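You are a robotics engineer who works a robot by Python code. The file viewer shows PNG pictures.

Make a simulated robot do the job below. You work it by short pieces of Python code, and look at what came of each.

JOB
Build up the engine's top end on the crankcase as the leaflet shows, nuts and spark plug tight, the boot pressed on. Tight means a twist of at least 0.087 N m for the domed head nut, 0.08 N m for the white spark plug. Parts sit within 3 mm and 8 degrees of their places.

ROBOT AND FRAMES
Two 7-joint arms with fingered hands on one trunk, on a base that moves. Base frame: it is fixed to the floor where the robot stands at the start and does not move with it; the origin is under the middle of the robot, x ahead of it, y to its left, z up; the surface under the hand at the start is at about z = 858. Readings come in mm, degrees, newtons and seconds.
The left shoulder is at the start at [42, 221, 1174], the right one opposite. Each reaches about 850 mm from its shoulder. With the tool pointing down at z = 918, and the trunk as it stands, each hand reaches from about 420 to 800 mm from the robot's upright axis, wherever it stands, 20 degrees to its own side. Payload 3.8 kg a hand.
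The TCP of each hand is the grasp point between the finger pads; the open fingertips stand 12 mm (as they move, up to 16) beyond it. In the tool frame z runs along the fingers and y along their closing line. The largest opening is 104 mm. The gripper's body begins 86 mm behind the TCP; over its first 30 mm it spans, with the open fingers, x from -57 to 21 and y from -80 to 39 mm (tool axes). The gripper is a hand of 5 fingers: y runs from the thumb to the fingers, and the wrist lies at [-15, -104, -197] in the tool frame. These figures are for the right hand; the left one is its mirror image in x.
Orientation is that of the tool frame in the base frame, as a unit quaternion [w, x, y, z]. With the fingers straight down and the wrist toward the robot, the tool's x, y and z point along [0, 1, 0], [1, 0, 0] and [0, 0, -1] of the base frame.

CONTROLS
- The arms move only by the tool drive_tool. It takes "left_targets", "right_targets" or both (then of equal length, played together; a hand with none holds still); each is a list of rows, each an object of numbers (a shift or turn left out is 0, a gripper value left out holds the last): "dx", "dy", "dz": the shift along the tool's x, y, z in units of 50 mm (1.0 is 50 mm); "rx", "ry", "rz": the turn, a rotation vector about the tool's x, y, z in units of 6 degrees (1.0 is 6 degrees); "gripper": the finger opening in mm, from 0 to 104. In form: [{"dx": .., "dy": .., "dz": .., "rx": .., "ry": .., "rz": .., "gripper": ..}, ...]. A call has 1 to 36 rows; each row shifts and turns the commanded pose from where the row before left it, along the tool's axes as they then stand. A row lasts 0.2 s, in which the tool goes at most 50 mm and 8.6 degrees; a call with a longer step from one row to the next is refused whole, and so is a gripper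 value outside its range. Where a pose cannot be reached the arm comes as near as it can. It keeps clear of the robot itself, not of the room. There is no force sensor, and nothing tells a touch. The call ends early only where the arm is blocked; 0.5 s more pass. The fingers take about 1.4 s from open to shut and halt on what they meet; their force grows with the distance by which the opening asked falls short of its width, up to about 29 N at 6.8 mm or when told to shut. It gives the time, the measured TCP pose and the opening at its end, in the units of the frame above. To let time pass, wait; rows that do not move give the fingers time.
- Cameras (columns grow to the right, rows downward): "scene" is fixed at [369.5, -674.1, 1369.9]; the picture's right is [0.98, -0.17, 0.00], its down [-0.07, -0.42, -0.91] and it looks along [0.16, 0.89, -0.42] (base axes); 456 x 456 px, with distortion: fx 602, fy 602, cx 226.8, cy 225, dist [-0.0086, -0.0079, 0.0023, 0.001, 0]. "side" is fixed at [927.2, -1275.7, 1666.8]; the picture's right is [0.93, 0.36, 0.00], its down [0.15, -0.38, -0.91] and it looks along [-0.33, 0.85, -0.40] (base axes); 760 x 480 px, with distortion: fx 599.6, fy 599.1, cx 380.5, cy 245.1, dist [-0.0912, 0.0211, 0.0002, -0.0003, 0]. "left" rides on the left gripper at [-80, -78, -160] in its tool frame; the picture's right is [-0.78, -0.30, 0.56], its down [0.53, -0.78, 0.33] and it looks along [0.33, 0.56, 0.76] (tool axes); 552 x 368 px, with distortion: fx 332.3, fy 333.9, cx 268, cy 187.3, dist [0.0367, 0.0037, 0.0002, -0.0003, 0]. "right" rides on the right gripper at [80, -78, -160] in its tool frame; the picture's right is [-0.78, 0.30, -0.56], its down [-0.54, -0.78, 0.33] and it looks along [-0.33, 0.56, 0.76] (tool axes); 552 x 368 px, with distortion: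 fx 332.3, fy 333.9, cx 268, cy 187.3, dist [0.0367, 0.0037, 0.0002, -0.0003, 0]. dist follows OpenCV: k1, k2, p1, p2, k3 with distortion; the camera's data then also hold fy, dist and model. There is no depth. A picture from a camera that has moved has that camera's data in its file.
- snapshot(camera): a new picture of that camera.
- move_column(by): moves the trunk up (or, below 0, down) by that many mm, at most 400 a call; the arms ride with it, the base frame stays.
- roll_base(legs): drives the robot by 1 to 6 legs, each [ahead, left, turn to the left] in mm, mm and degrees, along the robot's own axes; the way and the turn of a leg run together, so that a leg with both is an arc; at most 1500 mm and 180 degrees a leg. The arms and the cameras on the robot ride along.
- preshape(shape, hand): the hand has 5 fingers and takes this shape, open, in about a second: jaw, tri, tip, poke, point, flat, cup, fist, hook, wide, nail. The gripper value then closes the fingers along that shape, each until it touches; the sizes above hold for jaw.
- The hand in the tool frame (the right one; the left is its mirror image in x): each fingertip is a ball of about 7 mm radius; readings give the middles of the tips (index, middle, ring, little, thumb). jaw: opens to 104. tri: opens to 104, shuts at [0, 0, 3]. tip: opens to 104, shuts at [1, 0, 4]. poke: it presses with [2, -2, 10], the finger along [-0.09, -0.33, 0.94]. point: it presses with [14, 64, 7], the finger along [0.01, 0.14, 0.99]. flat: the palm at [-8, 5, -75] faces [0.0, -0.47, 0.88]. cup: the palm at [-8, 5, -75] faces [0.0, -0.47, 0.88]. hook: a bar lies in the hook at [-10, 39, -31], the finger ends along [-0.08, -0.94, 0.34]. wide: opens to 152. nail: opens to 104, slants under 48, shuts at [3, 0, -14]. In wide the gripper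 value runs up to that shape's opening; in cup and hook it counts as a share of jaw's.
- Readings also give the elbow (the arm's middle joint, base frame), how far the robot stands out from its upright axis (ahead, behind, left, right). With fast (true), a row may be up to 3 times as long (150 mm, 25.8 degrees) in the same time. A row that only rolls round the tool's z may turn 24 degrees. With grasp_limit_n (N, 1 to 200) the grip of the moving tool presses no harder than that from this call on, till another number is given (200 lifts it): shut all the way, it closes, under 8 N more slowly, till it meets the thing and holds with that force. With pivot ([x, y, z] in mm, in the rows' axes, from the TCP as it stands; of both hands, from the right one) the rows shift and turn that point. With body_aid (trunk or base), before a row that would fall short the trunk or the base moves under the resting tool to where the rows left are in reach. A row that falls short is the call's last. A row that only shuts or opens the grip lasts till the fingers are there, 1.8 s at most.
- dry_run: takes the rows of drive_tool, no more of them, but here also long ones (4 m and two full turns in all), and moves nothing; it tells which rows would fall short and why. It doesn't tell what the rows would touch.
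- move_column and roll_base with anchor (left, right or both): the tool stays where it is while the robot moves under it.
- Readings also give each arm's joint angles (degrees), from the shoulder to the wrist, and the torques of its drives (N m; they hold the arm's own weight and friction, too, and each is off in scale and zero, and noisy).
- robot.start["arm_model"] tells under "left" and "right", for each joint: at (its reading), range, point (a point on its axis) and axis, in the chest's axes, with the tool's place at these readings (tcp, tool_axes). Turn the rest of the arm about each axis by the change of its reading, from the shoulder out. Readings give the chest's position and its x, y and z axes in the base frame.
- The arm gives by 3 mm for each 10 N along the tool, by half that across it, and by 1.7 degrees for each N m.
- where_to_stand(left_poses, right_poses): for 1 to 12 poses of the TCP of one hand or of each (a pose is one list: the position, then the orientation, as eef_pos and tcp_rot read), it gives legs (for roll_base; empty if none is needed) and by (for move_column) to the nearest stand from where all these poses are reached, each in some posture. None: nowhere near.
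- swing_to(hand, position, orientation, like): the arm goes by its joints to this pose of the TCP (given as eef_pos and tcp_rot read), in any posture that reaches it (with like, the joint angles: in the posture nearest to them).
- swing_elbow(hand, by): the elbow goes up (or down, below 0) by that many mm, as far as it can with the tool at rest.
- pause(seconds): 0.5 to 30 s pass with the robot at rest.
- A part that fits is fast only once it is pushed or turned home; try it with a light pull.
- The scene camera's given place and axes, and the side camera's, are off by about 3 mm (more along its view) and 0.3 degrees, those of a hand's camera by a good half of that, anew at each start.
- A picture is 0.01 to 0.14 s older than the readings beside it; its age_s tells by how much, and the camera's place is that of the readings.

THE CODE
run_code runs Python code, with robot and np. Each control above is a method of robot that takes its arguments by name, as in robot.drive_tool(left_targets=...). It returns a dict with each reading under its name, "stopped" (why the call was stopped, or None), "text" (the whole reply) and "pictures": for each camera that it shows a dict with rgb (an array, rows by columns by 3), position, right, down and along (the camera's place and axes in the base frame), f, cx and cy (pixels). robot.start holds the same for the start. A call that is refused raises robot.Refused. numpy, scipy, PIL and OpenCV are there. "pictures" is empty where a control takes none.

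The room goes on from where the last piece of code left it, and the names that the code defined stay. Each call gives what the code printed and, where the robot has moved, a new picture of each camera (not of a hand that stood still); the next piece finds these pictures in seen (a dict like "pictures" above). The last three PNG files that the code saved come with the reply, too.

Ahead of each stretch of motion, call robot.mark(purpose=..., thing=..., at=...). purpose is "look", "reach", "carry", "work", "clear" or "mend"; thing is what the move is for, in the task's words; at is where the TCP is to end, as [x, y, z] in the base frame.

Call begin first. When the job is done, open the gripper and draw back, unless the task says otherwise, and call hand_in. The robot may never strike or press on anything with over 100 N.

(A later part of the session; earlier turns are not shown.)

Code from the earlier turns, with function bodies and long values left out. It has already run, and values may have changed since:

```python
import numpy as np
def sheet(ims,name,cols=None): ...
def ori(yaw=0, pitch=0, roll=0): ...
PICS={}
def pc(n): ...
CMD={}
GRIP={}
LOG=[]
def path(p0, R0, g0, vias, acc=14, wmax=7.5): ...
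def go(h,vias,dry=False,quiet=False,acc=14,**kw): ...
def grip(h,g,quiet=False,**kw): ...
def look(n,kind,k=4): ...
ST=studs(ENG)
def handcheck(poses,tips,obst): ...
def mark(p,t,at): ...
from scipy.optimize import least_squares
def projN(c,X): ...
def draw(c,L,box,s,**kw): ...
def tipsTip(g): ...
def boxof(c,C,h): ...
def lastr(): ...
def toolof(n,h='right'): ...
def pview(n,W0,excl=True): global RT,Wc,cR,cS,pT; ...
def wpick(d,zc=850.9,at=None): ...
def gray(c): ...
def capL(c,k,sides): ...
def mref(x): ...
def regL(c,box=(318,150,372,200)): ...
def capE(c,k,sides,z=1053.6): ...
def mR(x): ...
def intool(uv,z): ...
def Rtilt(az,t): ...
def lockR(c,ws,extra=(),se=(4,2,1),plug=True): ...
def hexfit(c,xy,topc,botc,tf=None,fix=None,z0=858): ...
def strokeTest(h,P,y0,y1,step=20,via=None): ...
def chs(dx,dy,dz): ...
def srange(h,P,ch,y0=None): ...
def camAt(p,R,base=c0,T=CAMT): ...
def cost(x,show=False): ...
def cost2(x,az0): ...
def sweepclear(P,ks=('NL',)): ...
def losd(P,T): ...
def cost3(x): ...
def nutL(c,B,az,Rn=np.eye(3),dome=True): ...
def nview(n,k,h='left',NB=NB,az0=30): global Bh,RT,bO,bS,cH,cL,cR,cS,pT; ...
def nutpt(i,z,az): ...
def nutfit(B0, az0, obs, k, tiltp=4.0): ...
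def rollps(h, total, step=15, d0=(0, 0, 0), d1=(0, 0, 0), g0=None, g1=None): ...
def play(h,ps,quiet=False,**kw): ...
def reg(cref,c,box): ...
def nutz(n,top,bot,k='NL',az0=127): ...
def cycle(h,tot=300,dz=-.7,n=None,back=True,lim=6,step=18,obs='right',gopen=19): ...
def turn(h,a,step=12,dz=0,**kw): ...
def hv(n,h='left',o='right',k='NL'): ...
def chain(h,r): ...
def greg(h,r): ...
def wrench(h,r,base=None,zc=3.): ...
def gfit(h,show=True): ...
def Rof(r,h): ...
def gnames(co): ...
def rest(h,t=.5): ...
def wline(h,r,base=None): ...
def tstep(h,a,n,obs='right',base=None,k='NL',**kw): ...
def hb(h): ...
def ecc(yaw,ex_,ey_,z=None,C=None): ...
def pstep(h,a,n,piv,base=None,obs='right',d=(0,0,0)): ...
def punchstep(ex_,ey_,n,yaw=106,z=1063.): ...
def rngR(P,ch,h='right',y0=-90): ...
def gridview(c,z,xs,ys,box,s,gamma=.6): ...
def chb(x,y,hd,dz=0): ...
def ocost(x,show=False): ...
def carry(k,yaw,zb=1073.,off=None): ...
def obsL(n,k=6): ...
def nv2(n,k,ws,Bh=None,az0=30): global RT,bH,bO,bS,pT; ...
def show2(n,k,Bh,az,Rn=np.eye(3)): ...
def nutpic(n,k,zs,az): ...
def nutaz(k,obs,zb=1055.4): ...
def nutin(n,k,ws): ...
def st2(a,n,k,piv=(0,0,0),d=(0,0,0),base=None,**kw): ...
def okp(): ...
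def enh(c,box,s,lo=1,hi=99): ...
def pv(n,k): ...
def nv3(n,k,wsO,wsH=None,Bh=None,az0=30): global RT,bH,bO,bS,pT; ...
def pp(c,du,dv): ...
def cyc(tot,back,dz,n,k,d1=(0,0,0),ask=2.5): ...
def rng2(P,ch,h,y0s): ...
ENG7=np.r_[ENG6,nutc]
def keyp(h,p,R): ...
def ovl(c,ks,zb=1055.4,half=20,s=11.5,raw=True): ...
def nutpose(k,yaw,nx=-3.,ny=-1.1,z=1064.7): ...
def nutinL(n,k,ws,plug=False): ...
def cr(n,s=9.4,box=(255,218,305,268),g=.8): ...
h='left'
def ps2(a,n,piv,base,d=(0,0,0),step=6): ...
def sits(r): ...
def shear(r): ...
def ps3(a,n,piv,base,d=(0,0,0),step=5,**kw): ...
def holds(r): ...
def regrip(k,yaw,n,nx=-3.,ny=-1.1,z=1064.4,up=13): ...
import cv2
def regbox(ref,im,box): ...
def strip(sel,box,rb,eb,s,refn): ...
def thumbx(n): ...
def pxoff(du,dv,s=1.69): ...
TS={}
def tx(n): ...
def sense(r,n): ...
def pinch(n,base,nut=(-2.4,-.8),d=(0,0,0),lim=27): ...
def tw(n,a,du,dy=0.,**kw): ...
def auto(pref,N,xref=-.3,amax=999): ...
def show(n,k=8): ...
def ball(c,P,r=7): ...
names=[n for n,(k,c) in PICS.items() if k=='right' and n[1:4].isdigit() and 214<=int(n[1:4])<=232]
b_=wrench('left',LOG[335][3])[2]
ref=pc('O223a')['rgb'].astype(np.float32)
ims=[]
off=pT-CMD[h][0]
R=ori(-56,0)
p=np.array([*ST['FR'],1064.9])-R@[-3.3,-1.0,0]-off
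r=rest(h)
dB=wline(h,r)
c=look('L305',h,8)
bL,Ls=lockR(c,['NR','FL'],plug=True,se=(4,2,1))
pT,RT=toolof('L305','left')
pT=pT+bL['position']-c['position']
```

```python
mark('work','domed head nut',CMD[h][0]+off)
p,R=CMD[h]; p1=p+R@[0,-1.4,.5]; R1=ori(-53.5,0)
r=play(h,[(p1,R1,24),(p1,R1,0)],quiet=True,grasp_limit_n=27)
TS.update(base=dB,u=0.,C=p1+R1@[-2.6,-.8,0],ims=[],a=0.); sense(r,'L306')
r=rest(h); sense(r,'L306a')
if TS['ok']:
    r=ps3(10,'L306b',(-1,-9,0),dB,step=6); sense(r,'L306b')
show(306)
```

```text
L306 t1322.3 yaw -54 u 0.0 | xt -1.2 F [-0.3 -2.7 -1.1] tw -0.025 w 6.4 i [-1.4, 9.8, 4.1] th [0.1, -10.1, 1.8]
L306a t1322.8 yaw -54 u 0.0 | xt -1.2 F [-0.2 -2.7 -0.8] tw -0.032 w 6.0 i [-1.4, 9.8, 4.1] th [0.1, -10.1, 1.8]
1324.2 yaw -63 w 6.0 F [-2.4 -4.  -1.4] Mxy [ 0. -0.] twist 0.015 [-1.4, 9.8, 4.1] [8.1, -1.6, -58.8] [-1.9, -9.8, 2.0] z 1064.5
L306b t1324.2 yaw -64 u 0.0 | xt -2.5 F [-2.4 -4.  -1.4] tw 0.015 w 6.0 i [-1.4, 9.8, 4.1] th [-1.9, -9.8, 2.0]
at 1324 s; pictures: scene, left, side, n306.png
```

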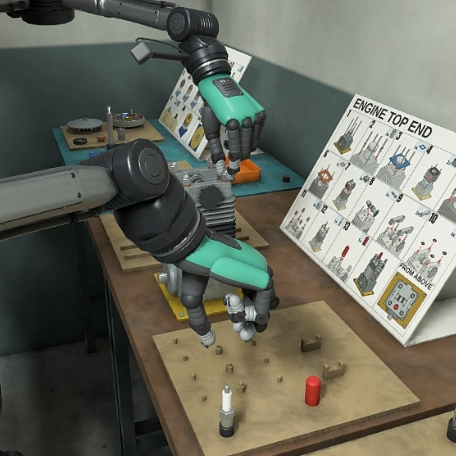

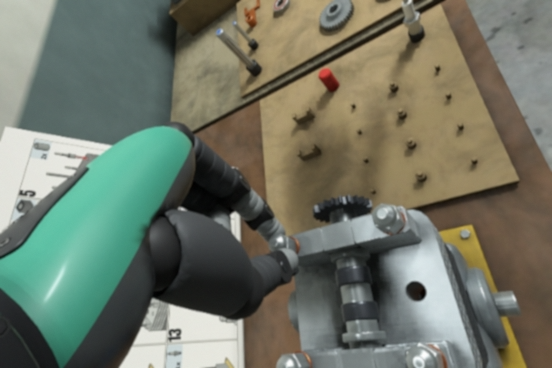

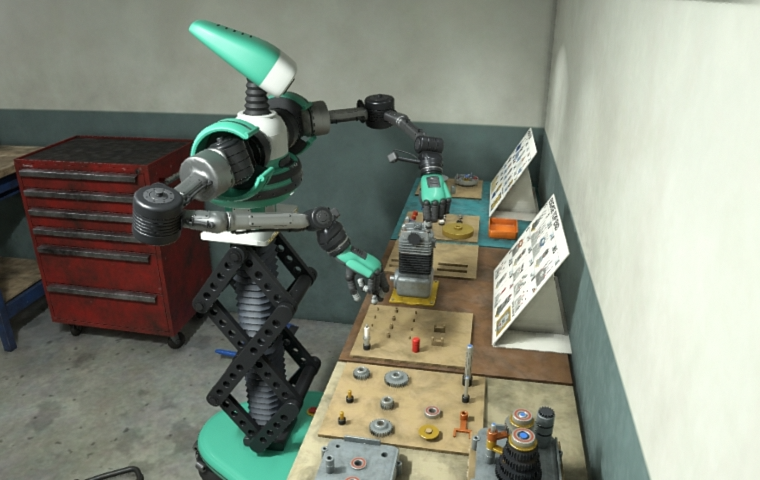

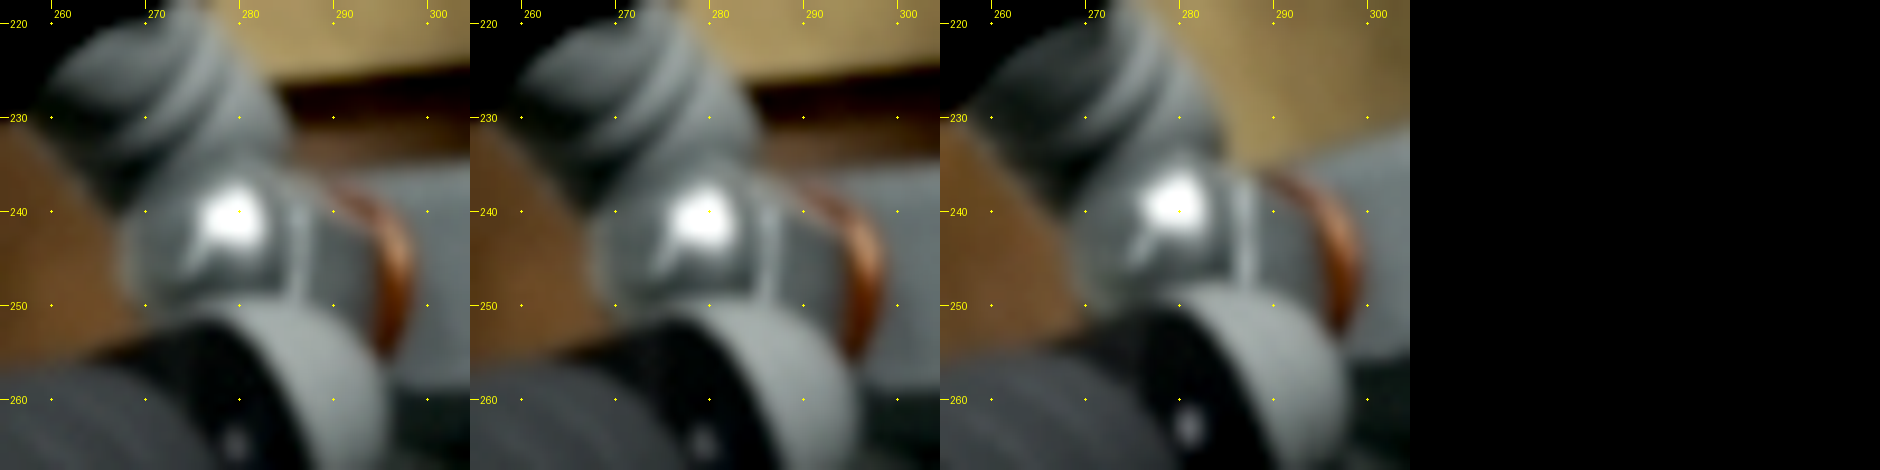

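```python
p,R=CMD[h]
r=play(h,[(p+R@[0,1.,0],R,0)]*3,quiet=True,grasp_limit_n=200); sense(r,'L307'); print(r['text'][:600])
show(307,4)
```

```text
L307 t1325.0 yaw -64 u 0.0 | xt -2.0 F [-1.7 -1.8 -1.1] tw 0.075 w 5.9 i [-1.4, 9.8, 4.1] th [-1.3, -8.5, 2.1]
time_s: 1325.0
left_eef_pos: [512.1, 158.2, 1064.3]
left_tcp_rot: [0.003, 0.973, 0.232, 0.002]
left_gripper_width: 5.9
left_shape: tip
left_fingertips: [[-1.4, 9.8, 4.1], [8.1, -1.6, -58.8], [25.1, -4.2, -66.1], [36.5, -5.7, -70.6], [-1.3, -8.5, 2.1]]
left_joint angles: [97.0, 32.9, -98.6, 94.5, 104.4, -47.7, -17.8]
left_joint torques: [14.61, 0.22, 6.65, 0.37, 0.54, 0.23, -0.06]
left_elbow: [243.7, 490.6, 1296.0]
right_eef_pos: [459.0, -147.0, 998.0]
right_tcp_rot: [0.0, 0.606, 0.796, 0.005]
right_gripper_width: 25.5
right_shape: tri
right_fingertips: [[8.2, 20.4, 3.8], [-9.3, 20.2, 3.6], [-2
at 1325 s; pictures: scene, side, n307.png
```

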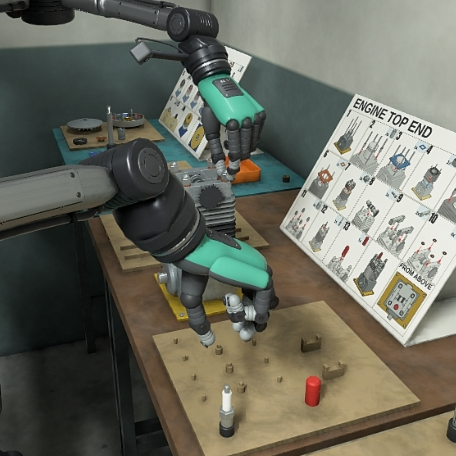

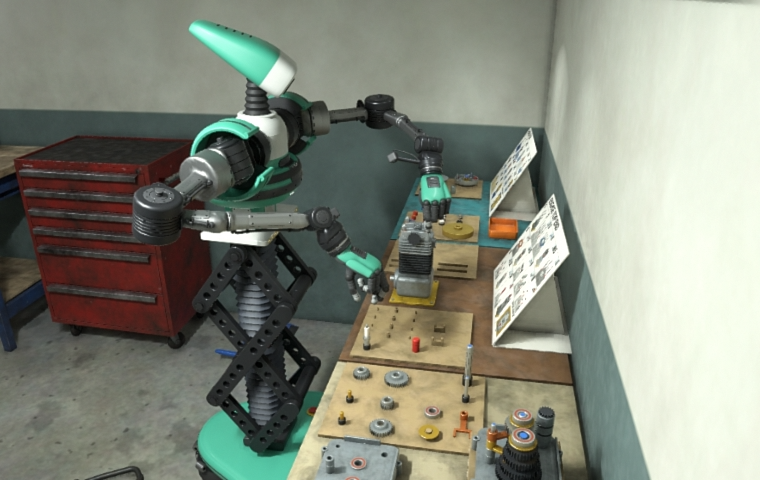

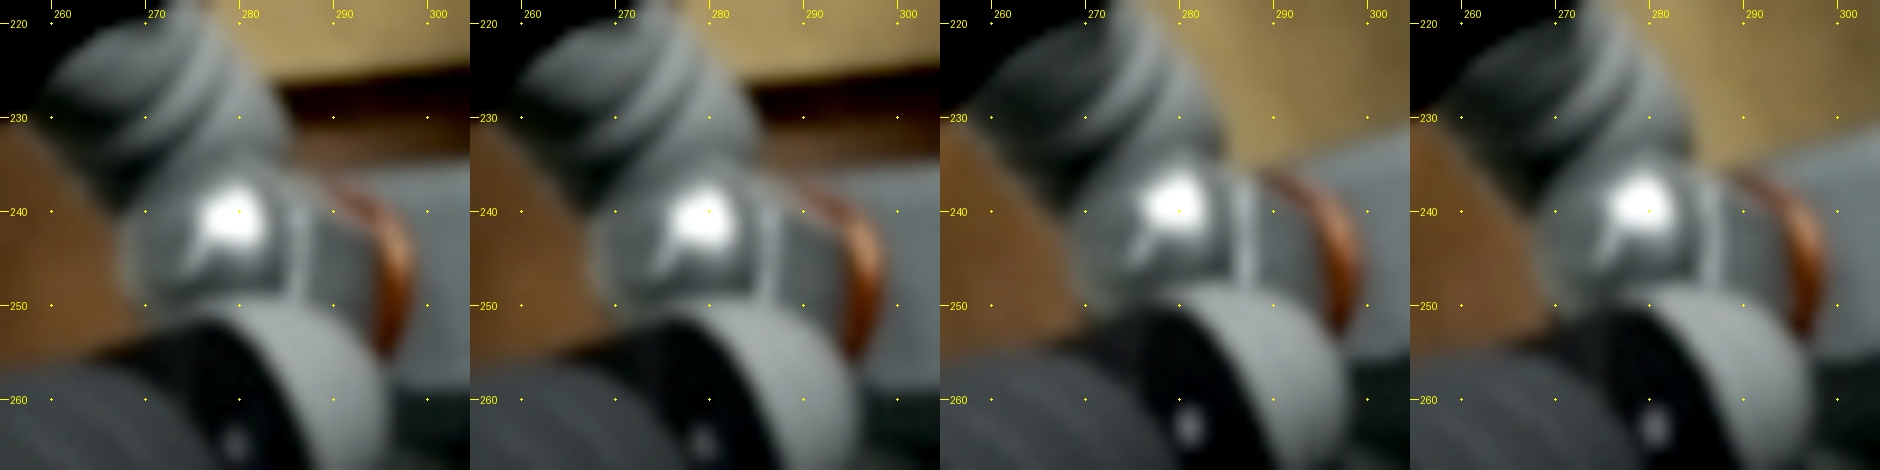

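```python
TS['C']=CMD[h][0]+CMD[h][1]@[-1.3,-1.5,0]
tw('L308a',9,.4)
if TS['ok']: tw('L308b',9,.4)
show(308,3)
```

```text
L308a t1325.9 yaw -72 u 0.4 | xt -2.2 F [-4.3 -1.5 -0.8] tw 0.103 w 5.6 i [-1.4, 9.8, 4.1] th [-2.1, -9.8, 1.9]
L308b t1326.7 yaw -82 u 0.8 | xt -2.9 F [-4.9  0.2 -0.3] tw 0.053 w 5.7 i [-1.4, 9.8, 4.1] th [-2.1, -9.8, 1.9]
at 1327 s; pictures: scene, left, side, n308.png
```

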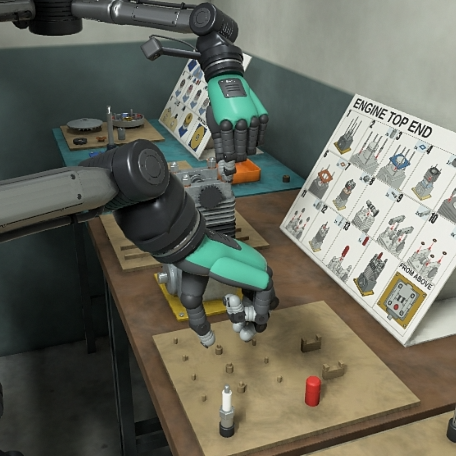

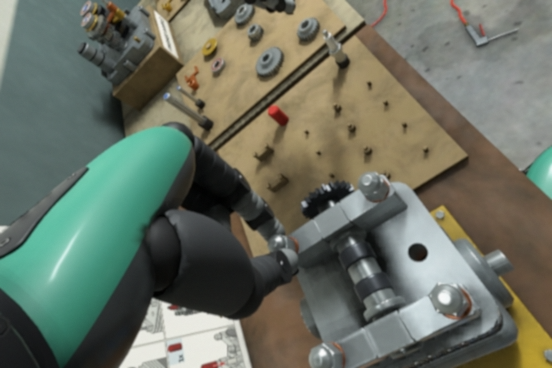

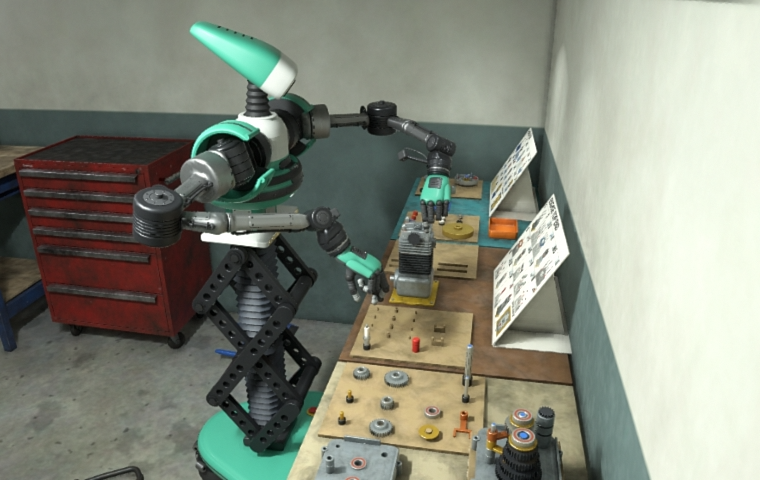

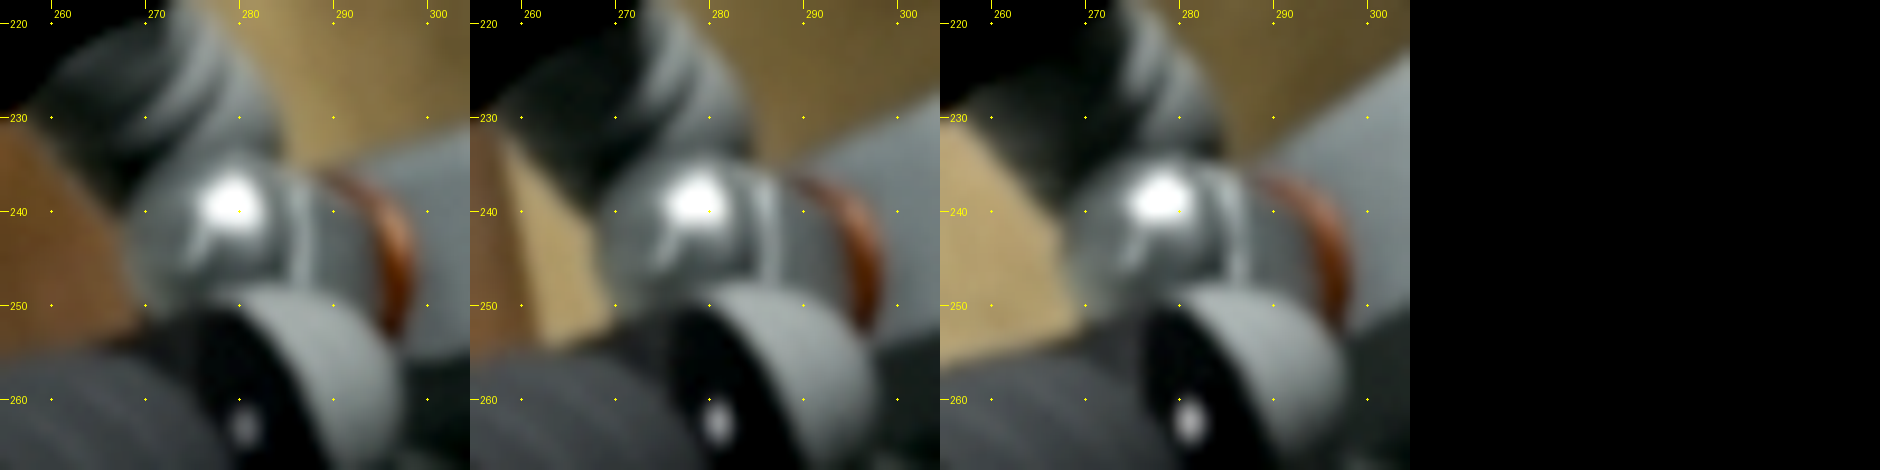

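```python
for n in ['L309a','L309b']:
    if TS['ok'] and TS['xt']>-4.2: tw(n,9,.5)
show(309,3)
```

```text
L309a t1327.7 yaw -90 u 1.3 | xt -2.4 F [-6.  -0.4 -1.5] tw 0.104 w 5.6 i [-1.4, 9.8, 4.1] th [-2.1, -9.8, 1.9]
L309b t1328.5 yaw -99 u 1.8 | xt -2.3 F [-7.4 -0.1 -1.1] tw 0.136 w 5.6 i [-1.4, 9.8, 4.1] th [-1.3, -10.5, 2.4]
at 1328 s; pictures: scene, left, side, n309.png
```

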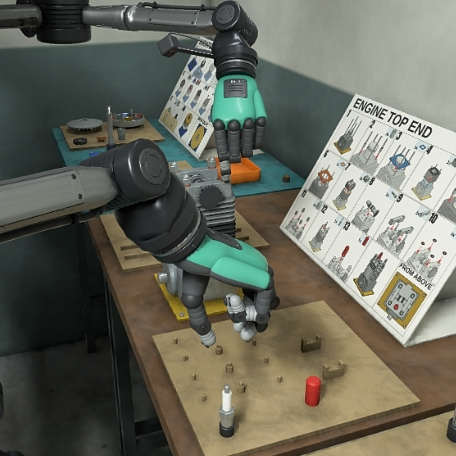

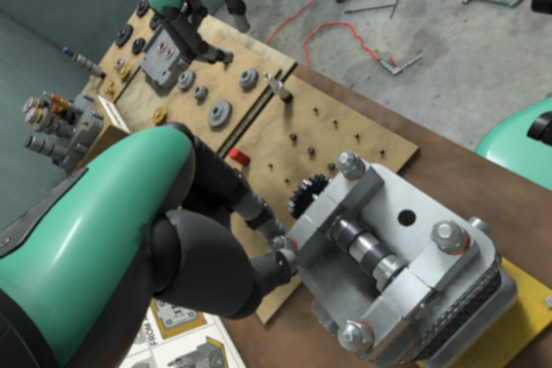

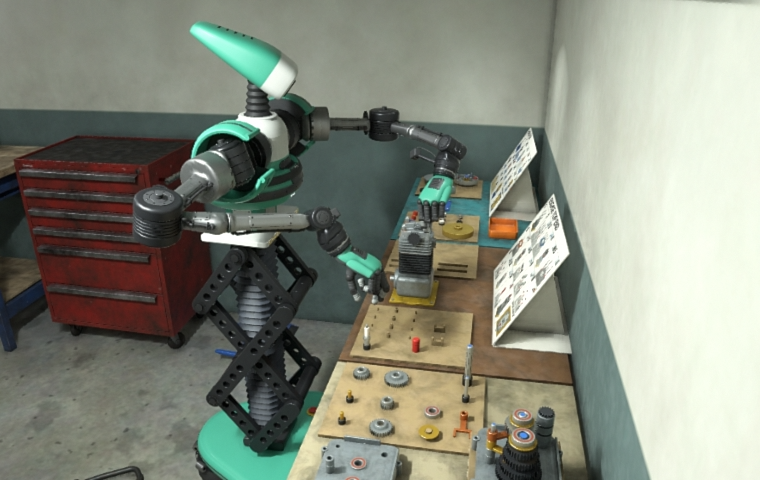

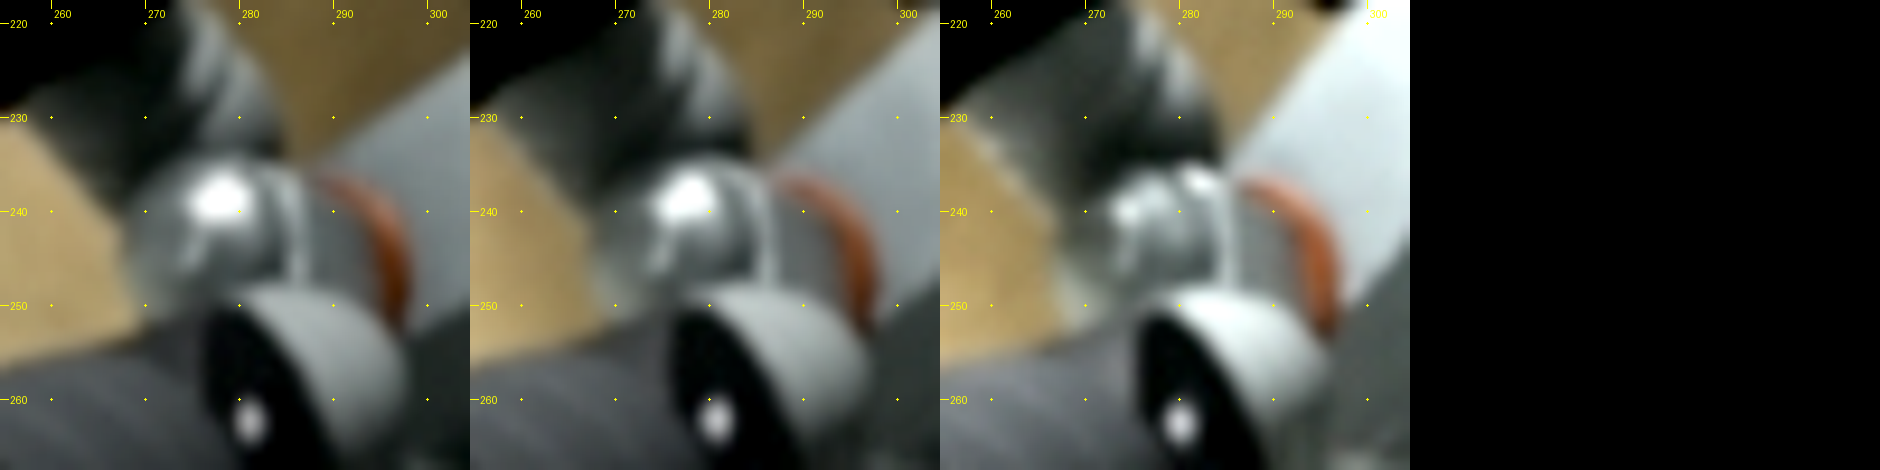

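```python
for n in ['L310a','L310b']:
    if TS['ok'] and TS['xt']>-4.2: tw(n,9,.1)
r=rest(h); sense(r,'L310c')
show(310,4)
```

```text
L310a t1329.3 yaw -108 u 1.9 | xt -1.8 F [-6.5  1.3 -1.5] tw 0.128 w 5.8 i [-1.4, 9.8, 4.1] th [-1.3, -10.5, 2.4]
L310b t1330.2 yaw -117 u 2.0 | xt 1.7 F [ 2.   0.5 -0.1] tw 0.016 w 3.0 i [-1.8, 5.1, 2.6] th [1.9, -7.9, 1.2]
L310c t1330.7 yaw -117 u 2.0 | xt 1.7 F [2.2 0.8 0.1] tw -0.009 w 3.3 i [-1.8, 5.1, 2.6] th [1.9, -7.9, 1.2]
at 1331 s; pictures: scene, left, side, n310.png
```

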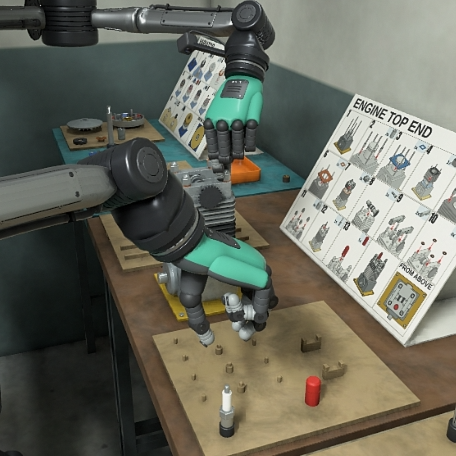

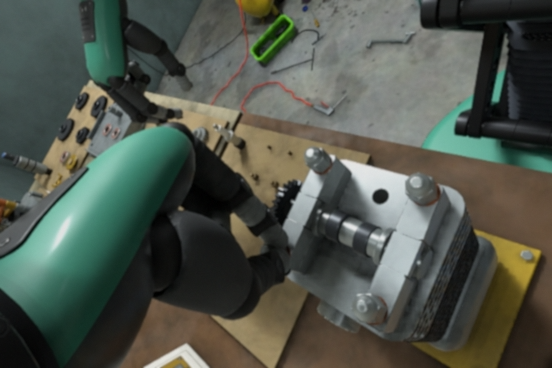

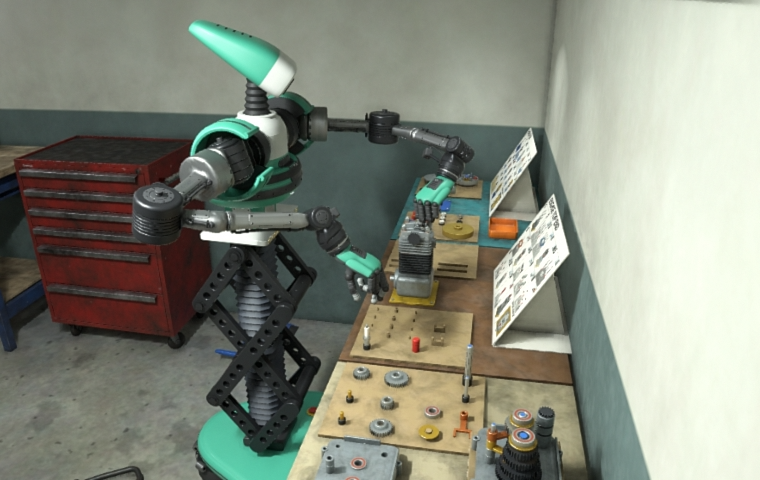

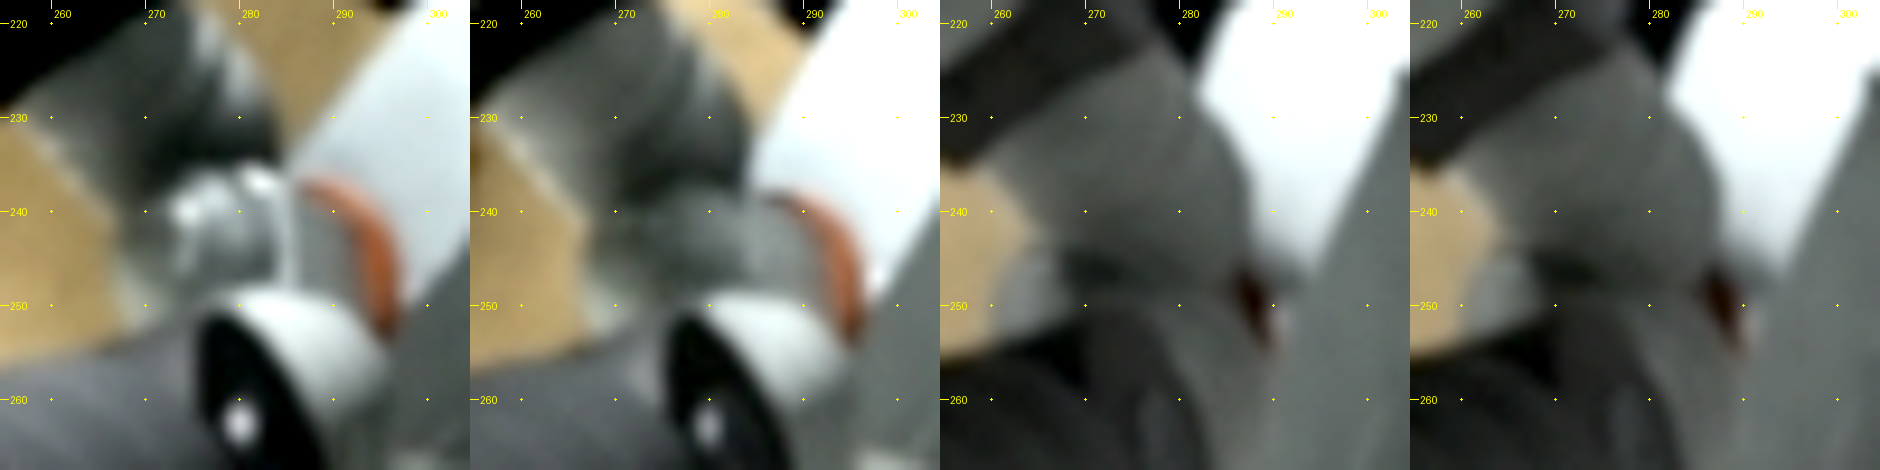

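```python
mark('clear','domed head nut',CMD[h][0]+[0,0,18])
r=grip(h,24,quiet=True); look('L311',h,6); t311=r['time_s']
OFFL=np.array([2.9,1.3,0.])
p0,R0=CMD[h]; p,R=nutpose('FL',-73,-2.6,-1.,1065.4); mark('reach','domed head nut',p+OFFL)
vias=[dict(p=p0+[0,0,19],v=10),dict(p=p+[0,0,19],R=R,v=14),dict(p=p+[0,0,11],v=7)]
ps=path(*CMD[h],GRIP[h],vias); print(len(ps),handcheck(ps[1:],tipsTip(24),ENG7))
r=go(h,vias,quiet=True); wline(h,r); print(np.array(r['left_eef_pos'])-CMD[h][0])
c=look('L312',h,8)
sheet([cr('L311'),cr('L312',box=(262,222,312,272)),cr('L300',box=(262,222,312,272))],'n312.png',3)
```

```text
10 (np.float64(5.0), 8, 2, array([ 501.,  210., 1070.]))
1334.7 yaw -73 w 25.2 F [ 0.1 -0.3 -0.3] Mxy [-0. -0.] twist 0.028 [-0.9, 19.2, 4.1] [8.9, -4.0, -47.4] [-0.4, -19.8, 3.1] z 1076.5
[1.44 3.94 0.1 ]
at 1335 s; pictures: scene, left, side, n312.png
```

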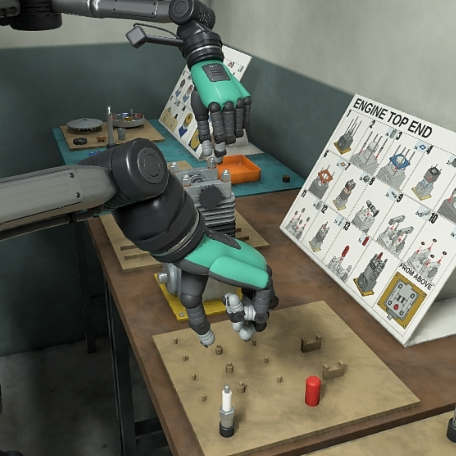

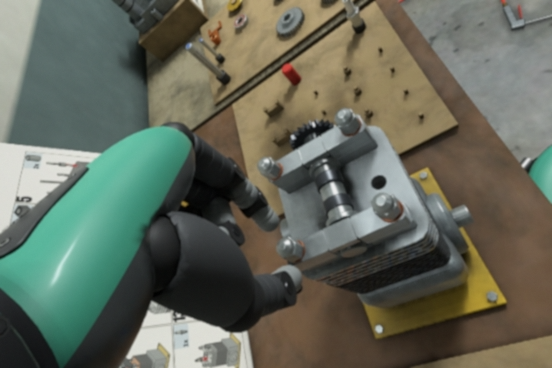

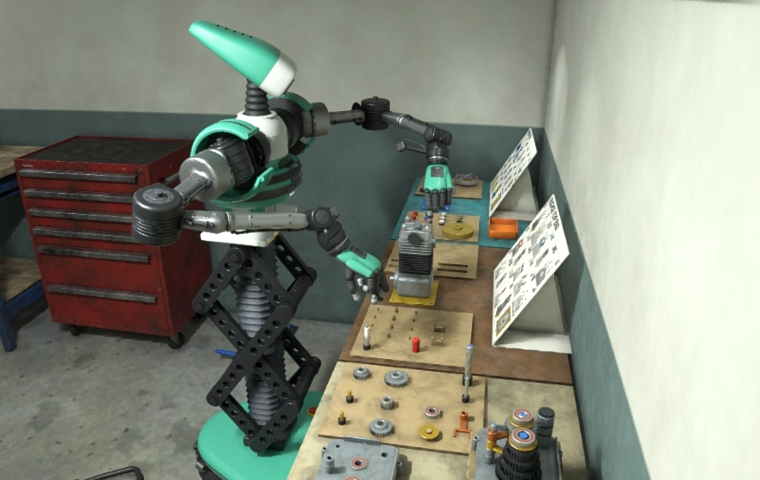

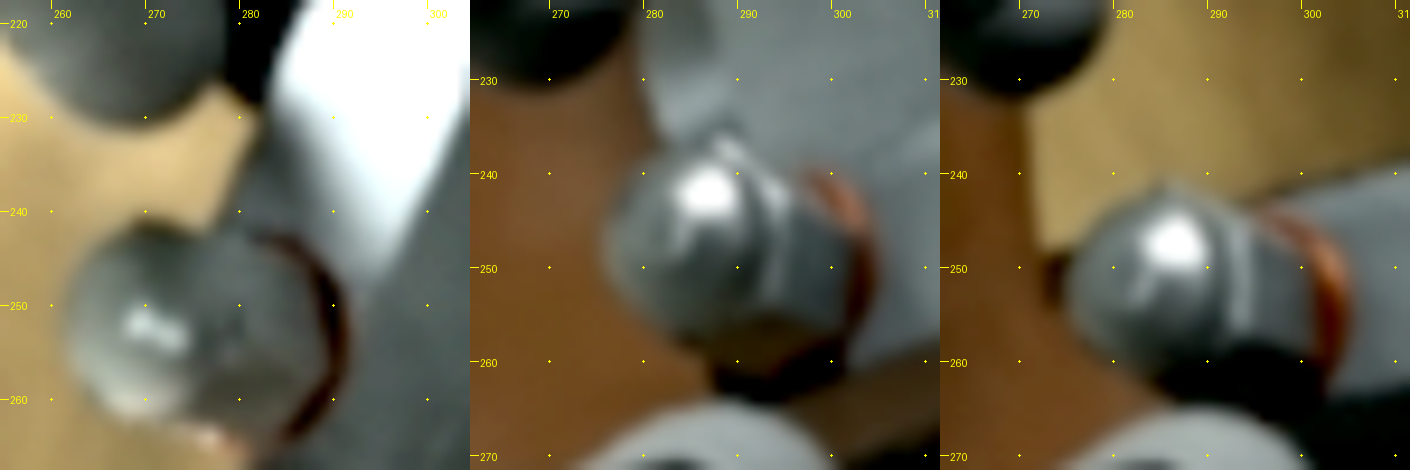

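```python
cT=pc('L312'); pT,RT=toolof('L312','left')
camL=dict(cT); camL['position']=RT.T@(cT['position']-pT)
for k_ in('right','down','along'): camL[k_]=RT.T@cT[k_]
def nuttool(A,B,ur,zt,zb=1055.3):
    # top corners A,B of the side flat and the washer's right edge -> nut x,y in tool, lag
    def f(x):
        a=np.radians([150-x[2],210-x[2]]); Q=np.c_[x[0]+6.85*np.cos(a),x[1]+6.85*np.sin(a),[zt-zb-9.8]*2]; U=projN(camL,Q)
        t=np.linspace(0,6.28,90); W=projN(camL,np.c_[x[0]+7*np.cos(t),x[1]+7*np.sin(t),np.full(90,zt-1054.8)])
        return np.r_[U[0]-A,U[1]-B,W[:,0].max()-ur]
    s=least_squares(f,[0,0,0.]); print('nut',s.x[:2].round(1),'lag',s.x[2].round(1),'res',s.fun.round(1)); return s.x
nuttool((287.7,237),(286.5,248.5),298,1064.8)
nuttool((288,239.5),(287.3,251.5),299.8,1065.8)
nuttool((287,238.5),(286.5,250.5),298.5,1065.3)
xF=nuttool((295,242.5),(293.5,254.5),305,1076.6)
sheet(ovl(pc('L312'),['FR','NR','NL'],s=8)+[cr('L311',box=(256,232,296,272),s=8)],'n312b.png',4)
```

```text
nut [-3.9  0.2] lag -29.4 res [ 0.1 -0.3  0.1  0.3 -0.2]
nut [-3.3 -1.3] lag -27.2 res [ 0.6 -0.1  0.5  0.1 -1.1]
nut [-3.1 -0.8] lag -25.6 res [ 0.4 -0.1  0.4  0.1 -0.8]
nut [-2.   0.5] lag -32.4 res [ 0.3  0.2  0.2 -0.2 -0.5]
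at 1335 s; pictures: n312b.png
```

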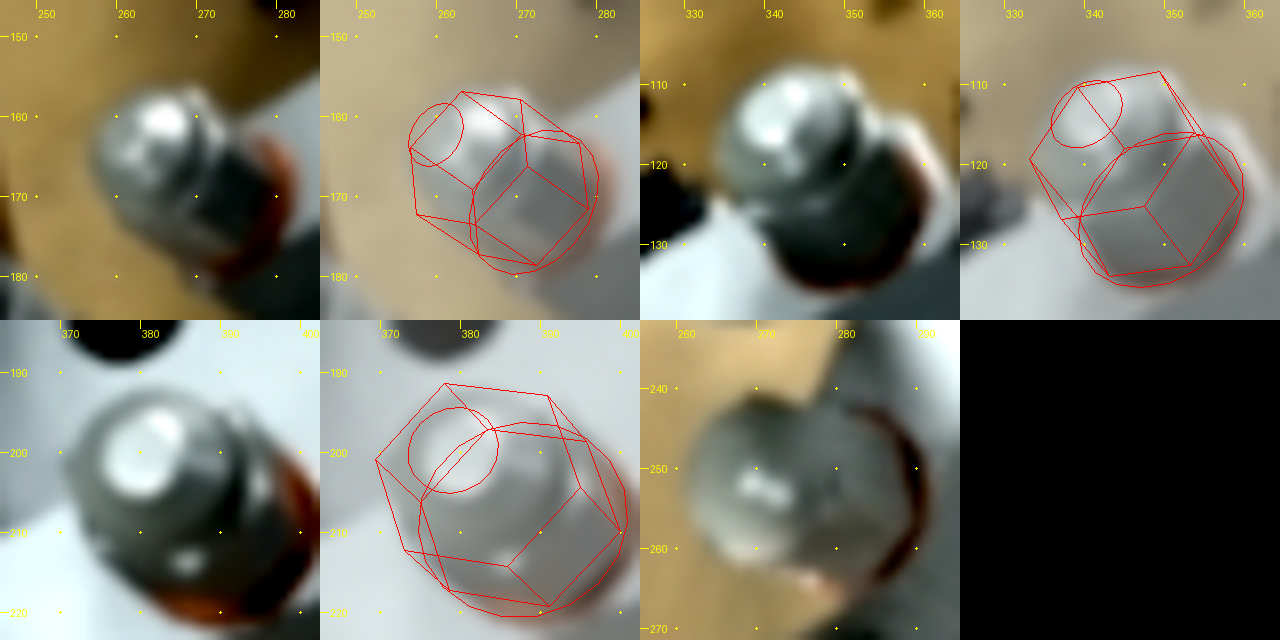

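```python
CR={'FR':[(1334.7,nutaz('FR',[(pc('L312'),[(272.7,162),(270,171),(269,157)])]))],'NL':[(1334.7,nutaz('NL',[(pc('L312'),[(395,204),(386,214),(392,195)])]))],'NR':[(1334.7,nutaz('NR',[(pc('L312'),[(353.5,116),(347.5,125),(350.5,108.5)])]))]}
p,R=CMD[h]; R1=ori(-77,0); p1=p+R@[.2,1.0,11.0]
r=go(h,[dict(p=p1+[0,0,5],R=R1,v=7),dict(p=p1,v=4)],quiet=True)
r=rest(h); dB=wline(h,r); print(CMD[h][0],np.array(r['left_eef_pos'])-CMD[h][0])
look('L313',h,6)
sheet([cr('L313'),cr('L305'),cr('L306')],'n313.png',3)
```

```text
flat normal 31.7 shift [1.1 0.4] res [ 0.6  0.1 -0.1  0.3 -0.5 -0.4]
flat normal 3.4 shift [0.4 0.1] res [ 0.4  1.1 -0.2  0.7 -0.3 -1.8]
flat normal 11.4 shift [ 0.2 -0.4] res [ 0.5  0.1 -0.2  0.3 -0.3 -0.3]
1336.0 yaw -77 w 25.2 F [-0.1 -0.2 -0.2] Mxy [-0. -0.] twist 0.013 [-0.9, 19.2, 4.1] [8.9, -4.0, -47.4] [-0.4, -19.8, 3.1] z 1064.7
[ 499.34  214.26 1065.4 ] [ 2.06  3.54 -0.7 ]
at 1336 s; pictures: scene, left, side, n313.png
```

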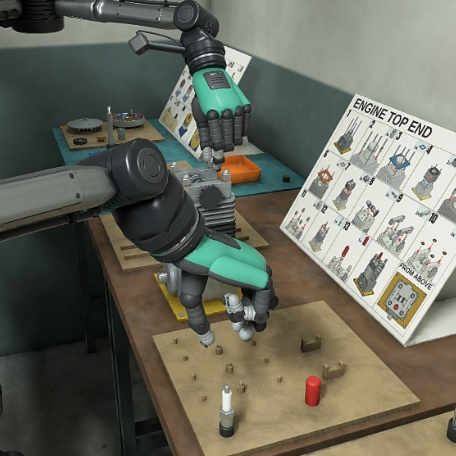

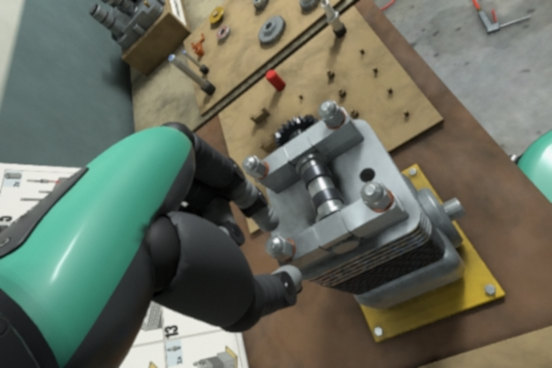

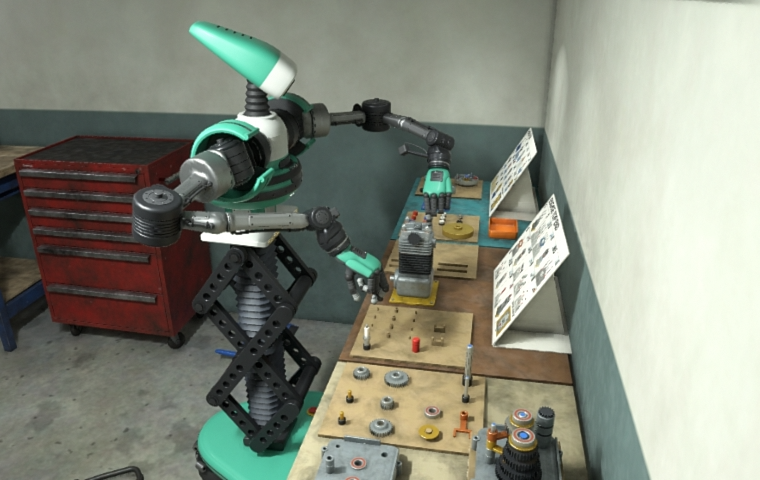

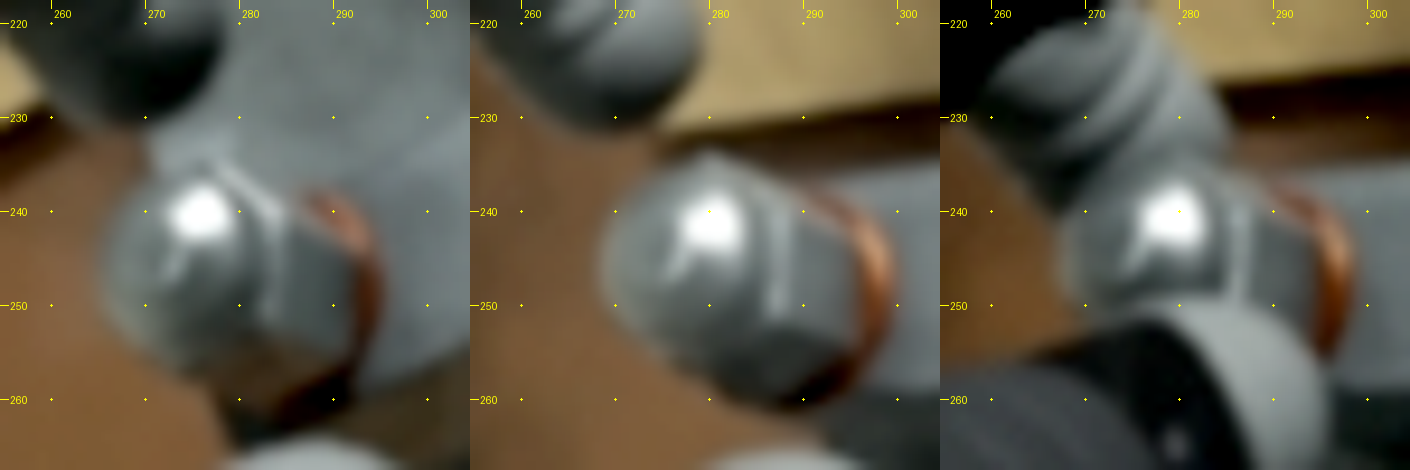

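```python
x=nuttool((284.5,240.5),(283.2,252.5),295.3,1065.2)
mark('work','domed head nut',CMD[h][0]+OFFL)
d=(x[0]+2.3,0,0); print(d)
pinch('L314',dB,nut=(-2.0,-.8),d=d,lim=27)
show(314)
```

```text
nut [-1.2 -0.5] lag -30.2 res [ 0.3 -0.1  0.2  0.1 -0.5]
(np.float64(1.1186819940493264), 0, 0)
L314 t1337.9 yaw -77 u 0.0 | xt 0.4 F [ 1.5 -0.9 -0.8] tw -0.019 w 6.1 i [-0.8, 8.9, 4.2] th [1.7, -9.6, 2.1]
at 1338 s; pictures: scene, left, side, n314.png
```

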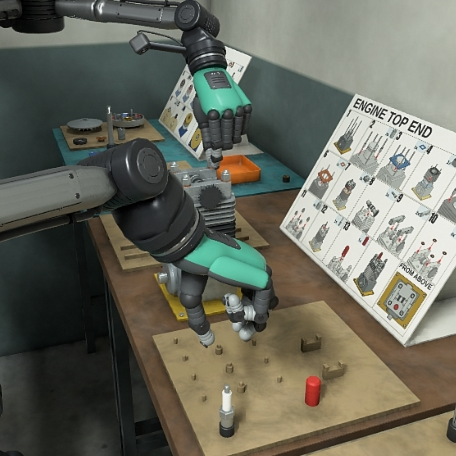

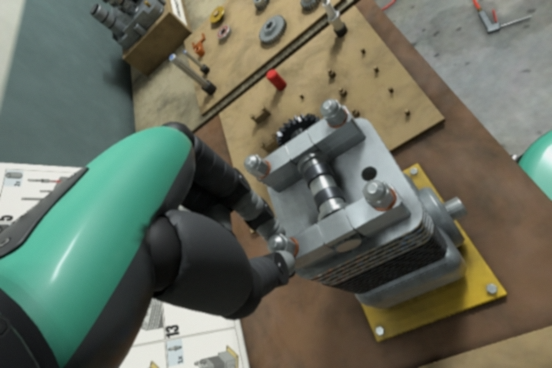

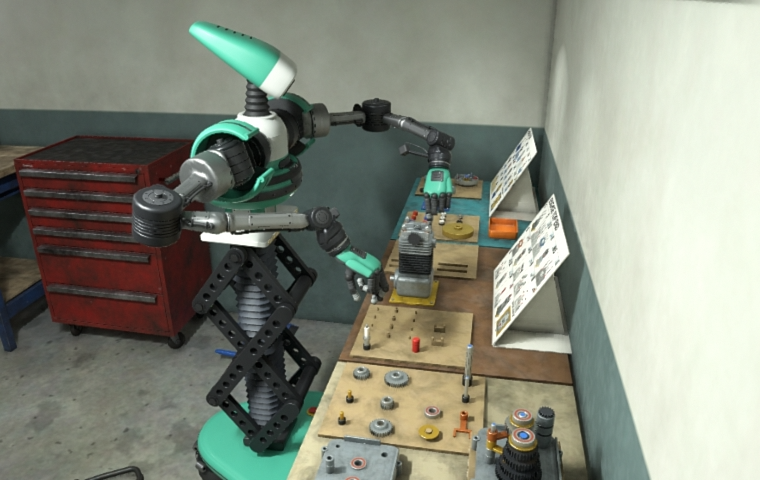

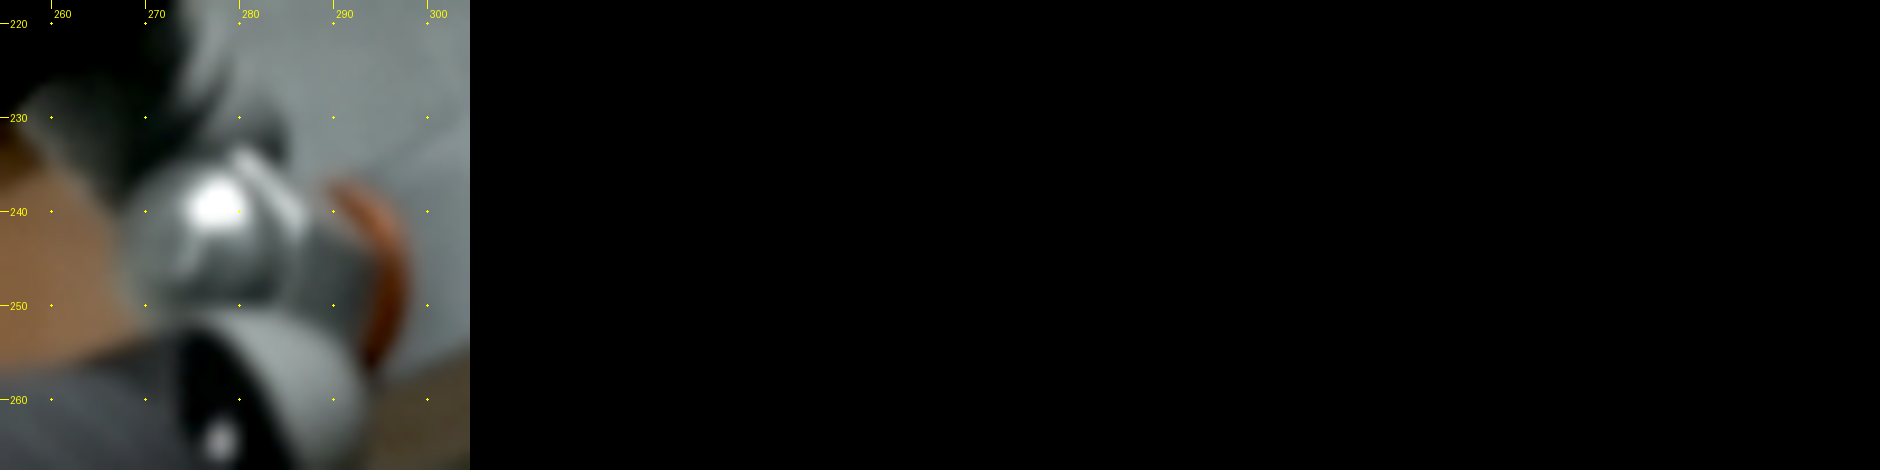

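```python
def run(pref,N,amax=120,fmax=7.0):
    hi=0
    for j in range(N):
        if not TS['ok'] or TS['a']>=amax or TS['xt']<-3.9 or TS['F'][0]<-fmax: break
        e=TS['xt']+2.2; a=12. if e>1 else (10. if e>-.6 else 7.); du=float(np.clip(.4-.3*e,-.2,.9)); dy=float(np.clip(-.25*(TS['F'][1]+.5),-.7,.7))
        tw('%s%s'%(pref,'abcdefghijklmnop'[j]),a,du,dy)
run('L315',4)
show(315,4)
```

```text
L315a t1339.1 yaw -89 u -0.2 | xt -3.1 F [-0.4  1.9  0.3] tw -0.007 w 6.1 i [-0.4, 10.0, 4.3] th [-2.1, -10.2, 1.8]
L315b t1340.7 yaw -96 u 0.5 | xt -5.0 F [-1.5  0.4 -0.8] tw 0.023 w 6.3 i [-0.4, 10.0, 4.3] th [0.1, -9.7, 1.8]
at 1341 s; pictures: scene, left, side, n315.png
```

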